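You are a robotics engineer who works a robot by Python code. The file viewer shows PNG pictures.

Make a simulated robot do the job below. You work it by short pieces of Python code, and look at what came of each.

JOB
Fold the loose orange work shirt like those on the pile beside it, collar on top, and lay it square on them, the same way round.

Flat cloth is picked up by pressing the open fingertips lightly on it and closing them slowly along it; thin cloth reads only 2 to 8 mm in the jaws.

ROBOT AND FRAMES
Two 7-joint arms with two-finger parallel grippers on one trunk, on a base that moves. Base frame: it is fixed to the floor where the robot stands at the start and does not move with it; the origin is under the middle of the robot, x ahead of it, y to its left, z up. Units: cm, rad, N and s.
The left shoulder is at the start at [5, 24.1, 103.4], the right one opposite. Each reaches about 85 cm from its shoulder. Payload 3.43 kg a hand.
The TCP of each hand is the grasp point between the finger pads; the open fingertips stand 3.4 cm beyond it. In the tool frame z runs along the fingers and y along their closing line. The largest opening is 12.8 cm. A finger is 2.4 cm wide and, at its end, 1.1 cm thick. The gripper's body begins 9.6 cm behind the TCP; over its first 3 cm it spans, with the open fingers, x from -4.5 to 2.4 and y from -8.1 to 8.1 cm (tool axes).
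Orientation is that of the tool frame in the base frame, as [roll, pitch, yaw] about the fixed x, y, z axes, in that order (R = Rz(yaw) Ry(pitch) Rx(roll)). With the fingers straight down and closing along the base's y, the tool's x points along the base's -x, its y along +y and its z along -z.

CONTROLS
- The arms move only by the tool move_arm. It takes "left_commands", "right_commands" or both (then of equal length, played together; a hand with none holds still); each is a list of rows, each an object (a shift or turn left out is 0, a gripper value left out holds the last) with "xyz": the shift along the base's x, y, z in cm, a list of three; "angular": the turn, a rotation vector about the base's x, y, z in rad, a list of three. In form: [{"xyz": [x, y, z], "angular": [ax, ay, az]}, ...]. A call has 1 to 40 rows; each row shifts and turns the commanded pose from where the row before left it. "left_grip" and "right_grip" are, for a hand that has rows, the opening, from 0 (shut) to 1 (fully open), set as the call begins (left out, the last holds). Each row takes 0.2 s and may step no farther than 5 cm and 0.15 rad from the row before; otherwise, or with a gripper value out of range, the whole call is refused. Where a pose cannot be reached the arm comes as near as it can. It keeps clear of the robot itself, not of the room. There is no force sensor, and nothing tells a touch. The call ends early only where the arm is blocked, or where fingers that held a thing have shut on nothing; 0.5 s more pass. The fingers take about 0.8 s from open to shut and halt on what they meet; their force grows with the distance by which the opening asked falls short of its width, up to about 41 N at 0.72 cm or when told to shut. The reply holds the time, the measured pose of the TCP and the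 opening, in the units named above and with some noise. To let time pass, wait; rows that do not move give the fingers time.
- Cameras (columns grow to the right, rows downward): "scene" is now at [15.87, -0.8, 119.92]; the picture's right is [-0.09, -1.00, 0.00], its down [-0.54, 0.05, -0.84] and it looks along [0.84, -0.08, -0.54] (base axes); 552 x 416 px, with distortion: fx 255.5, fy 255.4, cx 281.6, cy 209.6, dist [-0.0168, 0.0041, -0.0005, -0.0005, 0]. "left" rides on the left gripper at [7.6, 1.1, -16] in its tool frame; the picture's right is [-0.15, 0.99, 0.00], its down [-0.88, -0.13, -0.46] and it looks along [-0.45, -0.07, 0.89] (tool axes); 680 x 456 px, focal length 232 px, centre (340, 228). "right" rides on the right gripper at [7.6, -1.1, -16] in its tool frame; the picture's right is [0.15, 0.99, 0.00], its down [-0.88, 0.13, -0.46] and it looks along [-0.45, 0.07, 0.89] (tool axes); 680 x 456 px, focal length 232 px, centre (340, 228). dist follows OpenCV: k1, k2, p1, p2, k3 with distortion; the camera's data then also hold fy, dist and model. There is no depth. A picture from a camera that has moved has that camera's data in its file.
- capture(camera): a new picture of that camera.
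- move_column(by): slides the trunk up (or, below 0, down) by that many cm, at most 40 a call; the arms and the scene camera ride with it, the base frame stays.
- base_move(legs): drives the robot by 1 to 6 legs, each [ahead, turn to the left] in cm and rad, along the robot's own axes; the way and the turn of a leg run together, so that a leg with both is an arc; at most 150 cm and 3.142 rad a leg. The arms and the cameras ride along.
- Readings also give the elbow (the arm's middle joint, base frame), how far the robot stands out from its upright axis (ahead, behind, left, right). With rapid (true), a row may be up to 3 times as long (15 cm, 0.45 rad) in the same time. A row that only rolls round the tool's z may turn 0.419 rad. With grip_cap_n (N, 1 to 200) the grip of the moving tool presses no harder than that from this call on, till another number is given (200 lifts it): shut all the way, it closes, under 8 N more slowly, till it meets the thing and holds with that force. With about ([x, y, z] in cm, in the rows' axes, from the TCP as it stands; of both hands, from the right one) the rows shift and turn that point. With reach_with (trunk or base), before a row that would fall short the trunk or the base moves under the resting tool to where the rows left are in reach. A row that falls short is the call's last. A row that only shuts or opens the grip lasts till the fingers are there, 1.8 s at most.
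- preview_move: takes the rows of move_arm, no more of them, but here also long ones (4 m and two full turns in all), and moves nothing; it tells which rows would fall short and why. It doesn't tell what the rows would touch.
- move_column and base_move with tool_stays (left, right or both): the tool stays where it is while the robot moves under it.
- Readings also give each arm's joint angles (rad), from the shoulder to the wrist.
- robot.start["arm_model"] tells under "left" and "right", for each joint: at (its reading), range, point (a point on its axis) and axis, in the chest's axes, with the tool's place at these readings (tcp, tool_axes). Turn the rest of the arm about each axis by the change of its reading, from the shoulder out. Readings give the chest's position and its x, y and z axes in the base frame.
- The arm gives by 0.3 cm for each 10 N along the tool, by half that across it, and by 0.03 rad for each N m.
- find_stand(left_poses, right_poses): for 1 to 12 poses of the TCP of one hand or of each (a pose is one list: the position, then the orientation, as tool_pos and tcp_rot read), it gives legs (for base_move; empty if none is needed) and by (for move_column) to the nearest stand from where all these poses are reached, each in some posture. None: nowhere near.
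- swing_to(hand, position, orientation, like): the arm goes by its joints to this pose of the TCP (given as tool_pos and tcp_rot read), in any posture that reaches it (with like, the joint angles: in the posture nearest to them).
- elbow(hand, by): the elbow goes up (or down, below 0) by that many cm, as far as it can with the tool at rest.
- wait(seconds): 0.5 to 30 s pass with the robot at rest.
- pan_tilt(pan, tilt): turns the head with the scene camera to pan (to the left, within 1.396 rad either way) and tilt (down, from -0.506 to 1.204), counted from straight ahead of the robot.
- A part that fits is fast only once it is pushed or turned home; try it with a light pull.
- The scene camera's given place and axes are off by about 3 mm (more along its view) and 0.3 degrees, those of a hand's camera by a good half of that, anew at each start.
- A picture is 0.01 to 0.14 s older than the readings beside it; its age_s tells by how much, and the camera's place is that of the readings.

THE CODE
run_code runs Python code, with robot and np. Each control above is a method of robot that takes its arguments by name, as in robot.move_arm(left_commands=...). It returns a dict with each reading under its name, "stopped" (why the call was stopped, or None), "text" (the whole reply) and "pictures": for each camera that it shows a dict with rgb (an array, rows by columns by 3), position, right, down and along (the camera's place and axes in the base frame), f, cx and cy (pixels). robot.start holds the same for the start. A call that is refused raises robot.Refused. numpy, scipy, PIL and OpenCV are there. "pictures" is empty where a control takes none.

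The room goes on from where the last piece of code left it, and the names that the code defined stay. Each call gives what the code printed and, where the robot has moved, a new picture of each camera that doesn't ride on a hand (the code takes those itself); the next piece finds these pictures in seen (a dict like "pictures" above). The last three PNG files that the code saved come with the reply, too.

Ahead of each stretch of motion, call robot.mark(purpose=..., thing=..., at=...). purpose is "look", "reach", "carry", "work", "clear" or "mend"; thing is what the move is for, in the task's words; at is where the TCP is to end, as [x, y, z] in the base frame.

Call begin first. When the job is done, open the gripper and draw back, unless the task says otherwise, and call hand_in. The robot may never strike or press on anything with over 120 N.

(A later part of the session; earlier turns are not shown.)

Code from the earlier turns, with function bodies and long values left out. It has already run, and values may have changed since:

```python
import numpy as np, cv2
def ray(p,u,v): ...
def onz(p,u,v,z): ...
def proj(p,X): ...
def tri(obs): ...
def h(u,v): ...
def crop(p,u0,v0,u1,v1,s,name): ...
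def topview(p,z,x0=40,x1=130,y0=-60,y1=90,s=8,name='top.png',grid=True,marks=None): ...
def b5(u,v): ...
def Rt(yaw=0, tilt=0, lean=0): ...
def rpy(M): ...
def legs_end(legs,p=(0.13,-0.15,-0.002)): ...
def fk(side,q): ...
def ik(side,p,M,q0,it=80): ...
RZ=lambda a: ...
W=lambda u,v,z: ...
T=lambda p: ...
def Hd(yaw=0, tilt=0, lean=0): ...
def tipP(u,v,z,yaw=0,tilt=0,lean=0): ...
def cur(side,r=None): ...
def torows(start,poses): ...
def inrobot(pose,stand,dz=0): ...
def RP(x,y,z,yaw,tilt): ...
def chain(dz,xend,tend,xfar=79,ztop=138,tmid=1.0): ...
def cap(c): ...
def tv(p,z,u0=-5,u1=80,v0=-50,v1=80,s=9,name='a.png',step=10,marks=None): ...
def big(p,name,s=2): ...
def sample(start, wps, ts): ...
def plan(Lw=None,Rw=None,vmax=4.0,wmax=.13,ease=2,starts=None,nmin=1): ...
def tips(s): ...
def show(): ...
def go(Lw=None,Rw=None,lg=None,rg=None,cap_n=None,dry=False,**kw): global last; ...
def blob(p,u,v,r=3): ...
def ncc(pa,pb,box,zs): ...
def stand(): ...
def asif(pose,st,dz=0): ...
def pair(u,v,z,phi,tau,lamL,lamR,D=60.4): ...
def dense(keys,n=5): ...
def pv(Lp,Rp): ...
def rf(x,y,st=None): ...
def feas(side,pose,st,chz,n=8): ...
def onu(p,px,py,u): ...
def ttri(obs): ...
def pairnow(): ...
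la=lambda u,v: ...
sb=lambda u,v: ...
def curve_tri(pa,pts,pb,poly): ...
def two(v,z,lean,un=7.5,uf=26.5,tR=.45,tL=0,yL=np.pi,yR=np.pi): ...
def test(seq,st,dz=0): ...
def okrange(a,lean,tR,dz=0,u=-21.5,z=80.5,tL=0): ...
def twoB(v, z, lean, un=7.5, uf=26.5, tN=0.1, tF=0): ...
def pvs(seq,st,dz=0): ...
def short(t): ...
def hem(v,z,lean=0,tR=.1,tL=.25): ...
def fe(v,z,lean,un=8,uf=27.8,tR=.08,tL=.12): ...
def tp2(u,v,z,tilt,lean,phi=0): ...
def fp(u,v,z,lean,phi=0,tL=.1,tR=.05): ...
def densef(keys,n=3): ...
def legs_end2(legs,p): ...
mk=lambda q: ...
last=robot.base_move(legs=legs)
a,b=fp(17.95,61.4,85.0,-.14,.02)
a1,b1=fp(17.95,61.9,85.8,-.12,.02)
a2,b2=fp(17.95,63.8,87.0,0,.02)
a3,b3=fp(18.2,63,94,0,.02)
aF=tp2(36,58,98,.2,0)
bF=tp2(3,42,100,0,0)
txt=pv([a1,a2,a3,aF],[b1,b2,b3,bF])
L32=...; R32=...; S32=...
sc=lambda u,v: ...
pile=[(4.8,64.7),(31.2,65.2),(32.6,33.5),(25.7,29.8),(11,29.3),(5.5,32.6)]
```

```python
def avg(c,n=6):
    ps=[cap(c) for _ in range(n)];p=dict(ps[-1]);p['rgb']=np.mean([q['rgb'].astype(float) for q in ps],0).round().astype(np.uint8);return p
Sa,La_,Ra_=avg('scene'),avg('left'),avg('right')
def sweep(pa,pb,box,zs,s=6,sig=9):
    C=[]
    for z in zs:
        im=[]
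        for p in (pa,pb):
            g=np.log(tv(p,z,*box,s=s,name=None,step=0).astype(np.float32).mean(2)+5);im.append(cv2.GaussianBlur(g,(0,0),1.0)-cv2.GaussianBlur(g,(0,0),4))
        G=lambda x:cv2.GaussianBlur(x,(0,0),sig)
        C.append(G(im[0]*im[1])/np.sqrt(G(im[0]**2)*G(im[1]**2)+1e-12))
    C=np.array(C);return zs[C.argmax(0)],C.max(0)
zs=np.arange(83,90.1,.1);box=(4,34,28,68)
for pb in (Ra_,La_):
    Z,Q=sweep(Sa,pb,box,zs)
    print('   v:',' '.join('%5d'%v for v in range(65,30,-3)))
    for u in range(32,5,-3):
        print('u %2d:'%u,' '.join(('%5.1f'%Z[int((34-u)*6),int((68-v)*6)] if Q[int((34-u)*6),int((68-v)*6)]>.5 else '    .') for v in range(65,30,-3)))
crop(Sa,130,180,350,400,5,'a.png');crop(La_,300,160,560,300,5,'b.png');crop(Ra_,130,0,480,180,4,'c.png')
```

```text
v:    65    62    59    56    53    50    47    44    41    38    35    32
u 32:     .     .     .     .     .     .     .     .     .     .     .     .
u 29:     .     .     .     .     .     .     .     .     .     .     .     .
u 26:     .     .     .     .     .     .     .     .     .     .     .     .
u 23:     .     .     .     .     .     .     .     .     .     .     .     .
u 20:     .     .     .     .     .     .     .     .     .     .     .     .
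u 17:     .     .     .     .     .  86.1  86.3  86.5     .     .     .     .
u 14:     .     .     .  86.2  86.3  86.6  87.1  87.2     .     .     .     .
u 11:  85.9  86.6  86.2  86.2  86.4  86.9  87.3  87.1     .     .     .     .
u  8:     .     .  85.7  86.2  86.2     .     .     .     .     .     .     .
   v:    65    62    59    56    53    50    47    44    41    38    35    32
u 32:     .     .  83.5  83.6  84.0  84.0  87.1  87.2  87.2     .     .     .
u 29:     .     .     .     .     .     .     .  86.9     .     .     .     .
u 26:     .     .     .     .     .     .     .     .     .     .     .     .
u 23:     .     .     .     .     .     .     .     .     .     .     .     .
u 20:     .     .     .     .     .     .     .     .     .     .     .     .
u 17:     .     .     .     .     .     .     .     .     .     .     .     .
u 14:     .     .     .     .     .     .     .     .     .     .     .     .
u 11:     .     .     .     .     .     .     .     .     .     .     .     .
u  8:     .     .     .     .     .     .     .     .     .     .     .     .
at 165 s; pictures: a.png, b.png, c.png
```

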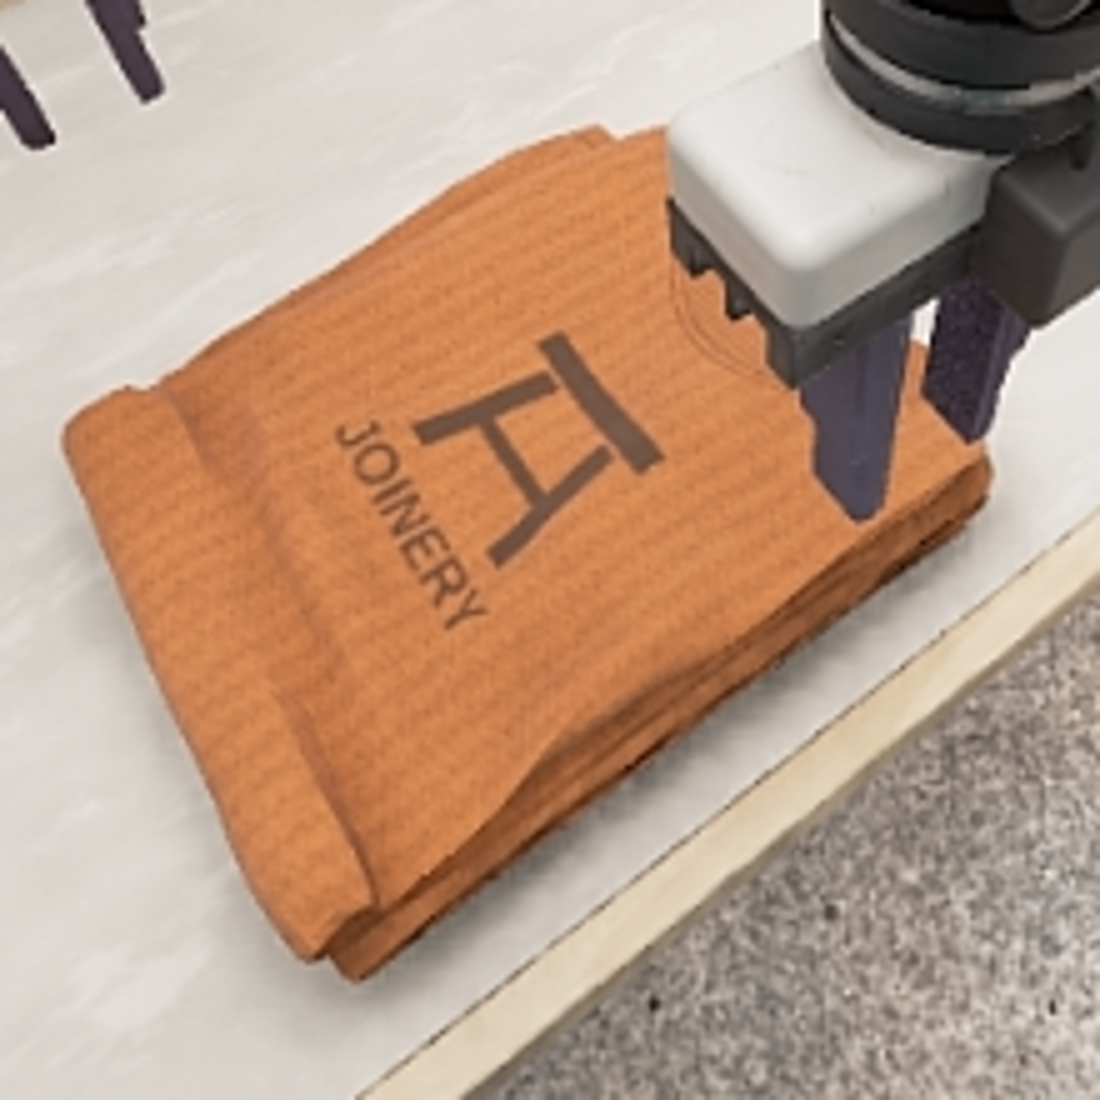

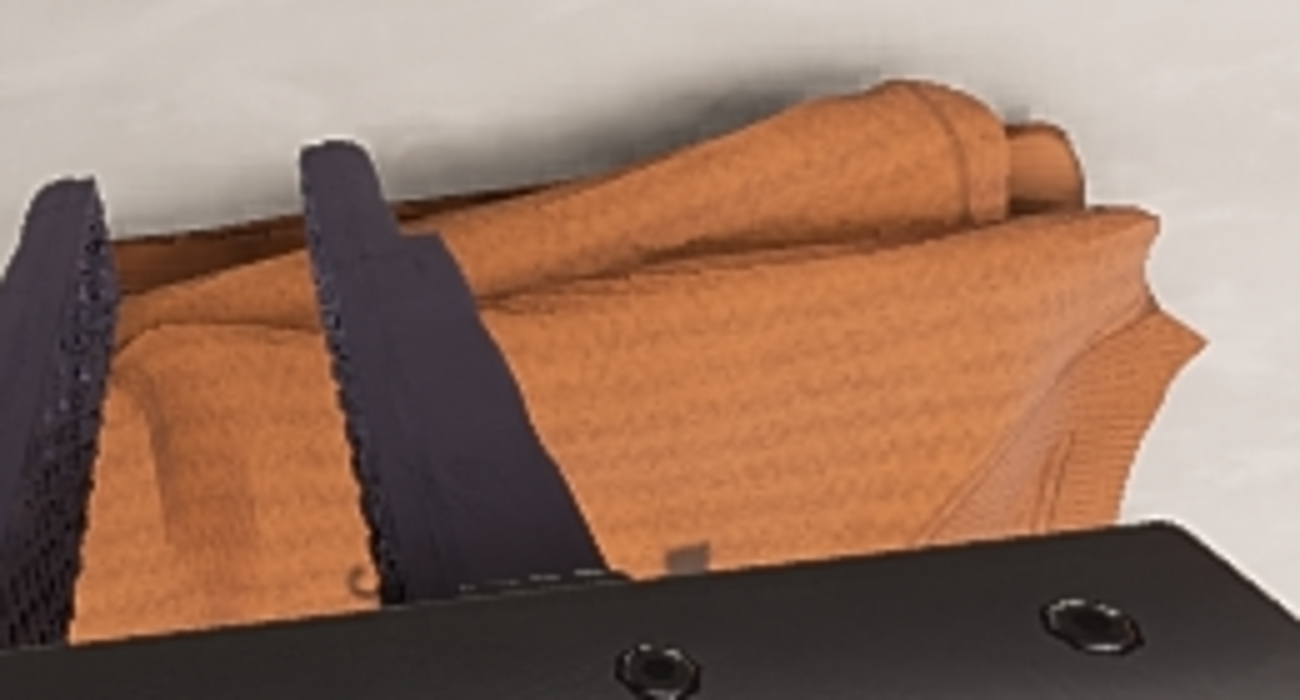

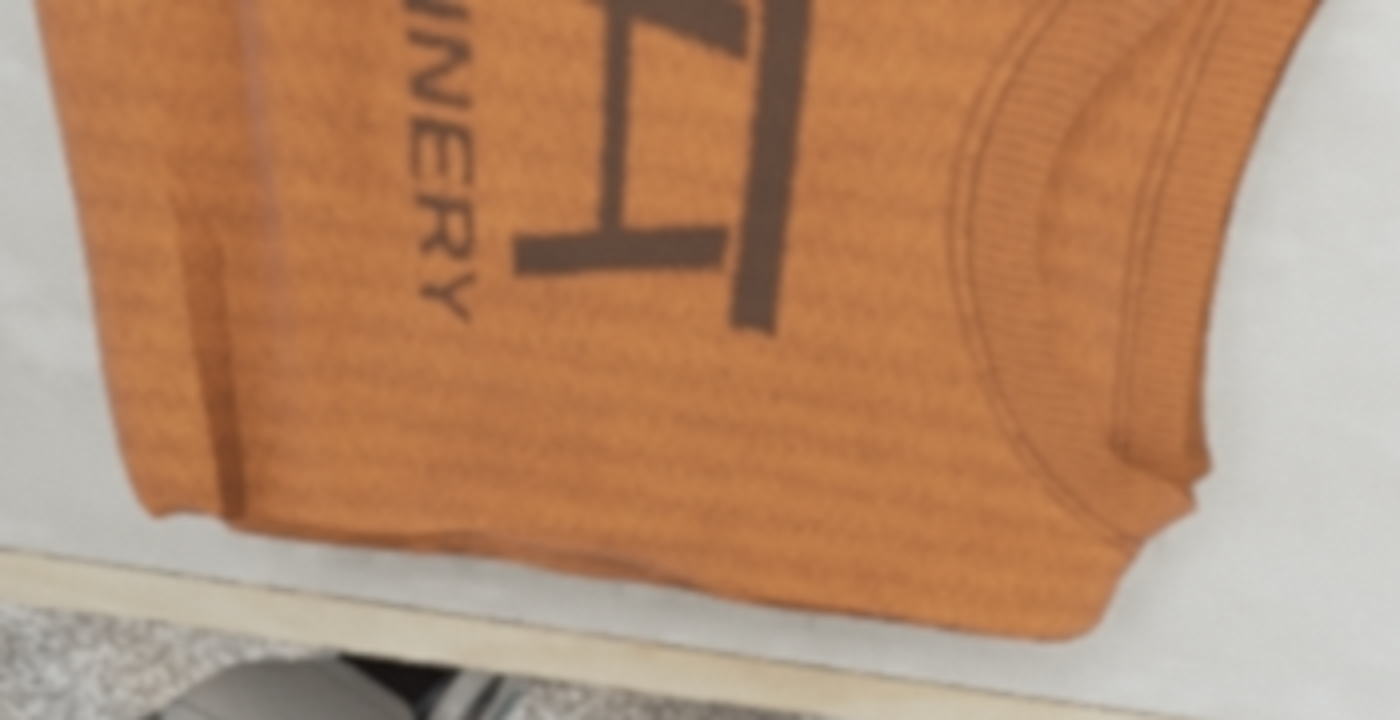

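```python
aF=tp2(16,84,108,.1,0,-.3);bF=tp2(-6,24,106,0,0,-.3)
robot.mark(purpose='clear',thing='folded shirt',at=aF[0].round(1).tolist())
if go([aF],[bF],lg=12.8,rg=12.8,vmax=4):
    Sf=avg('scene',3);crop(Sf,120,180,360,400,5,'a.png');tv(Sf,85.5,-2,42,20,75,s=16,name='b.png',step=5,marks=pile)
    print(last['text'])
```

```text
t 167.8 stopped None | L tip [ 15.96  84.04 107.99] gap 12.79 | R tip [ -5.99  23.97 106.03] gap 12.79
t: 167.8
left_tool_pos: [58.78, 76.66, 111.37]
left_tcp_rot: [-3.14, -0.105, -0.215]
left_finger_gap: 12.79
left_joint angles: [2.08, 1.669, -1.449, 2.501, -1.171, 1.929, 1.117]
left_elbow: [49.2, 103.5, 122.2]
right_tool_pos: [42.31, 14.89, 109.43]
right_tcp_rot: [3.138, -0.002, -0.21]
right_finger_gap: 12.79
right_joint angles: [1.939, 1.176, -1.609, 2.166, -1.285, 1.742, 0.784]
right_elbow: [16.5, 0.6, 127.4]
left joints allow a turn about the tool's z of: [4.014, -1.745]
right joints allow a turn about the tool's z of: [2.269, -3.84]
trunk travel left (down, up): [-39.6, 0.5]
robot x, y, heading: [22.45, 55.15, -0.439]
stands out: [45.0, 28.0, 61.0, 58.0]
chest position: [22.31, 55.2, 122.54]
chest axes: [[0.9063, -0.4226, -0.0001], [0.4226, 0.9063, 0.0001], [0.0001, -0.0001, 1.0]]
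head pan, tilt: [-0.12, 0.85]
at 168 s; pictures: scene, a.png, b.png
```

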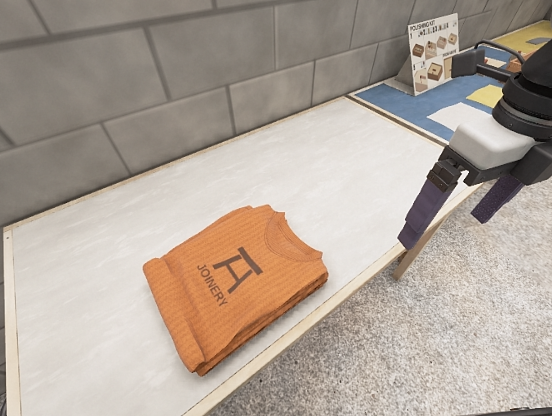

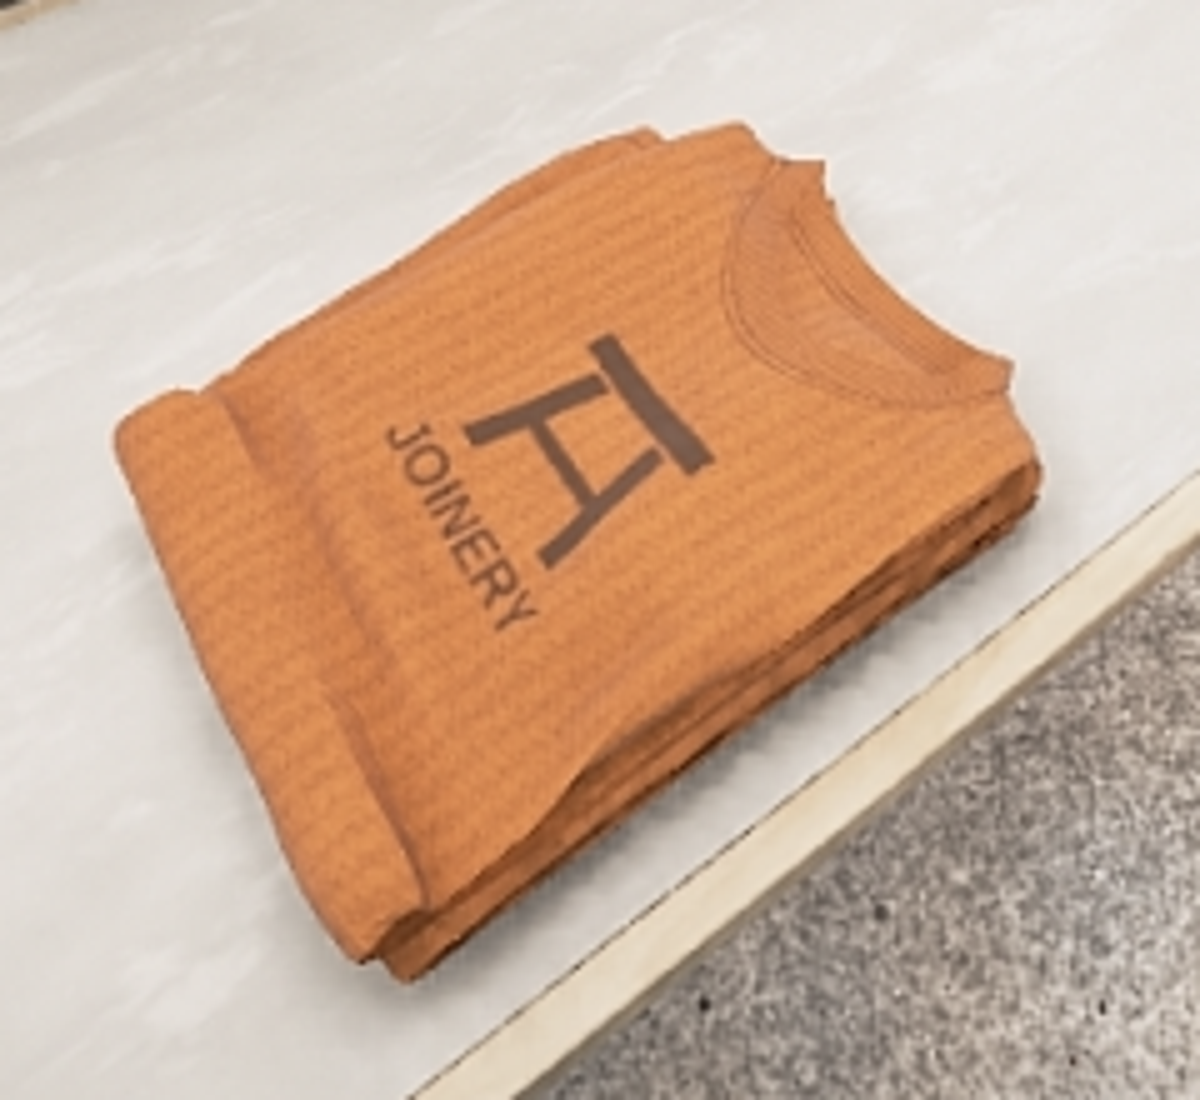

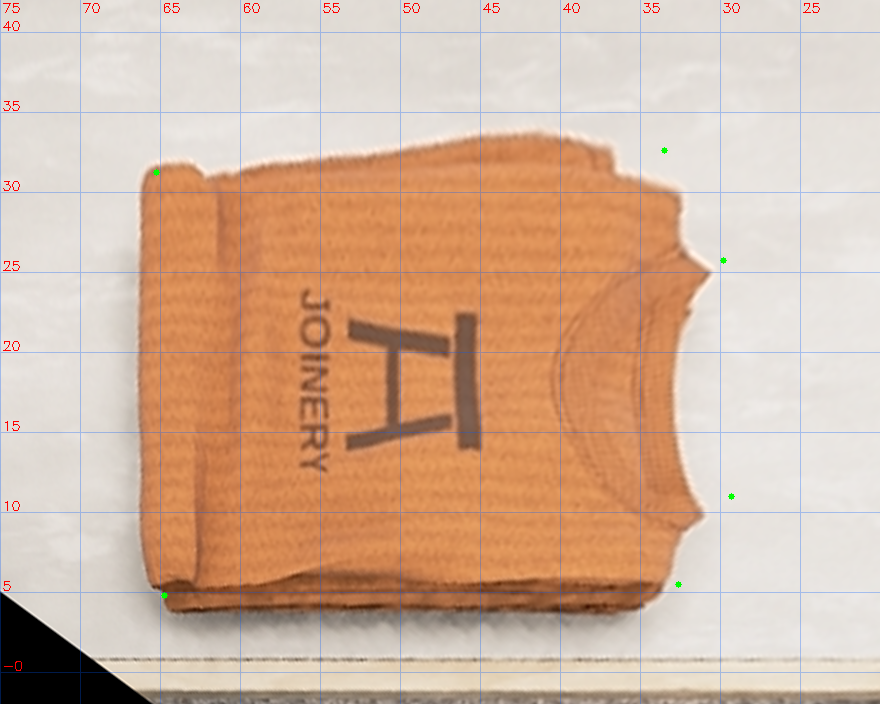

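Request:
hand_in()

```text
Handed in.
```

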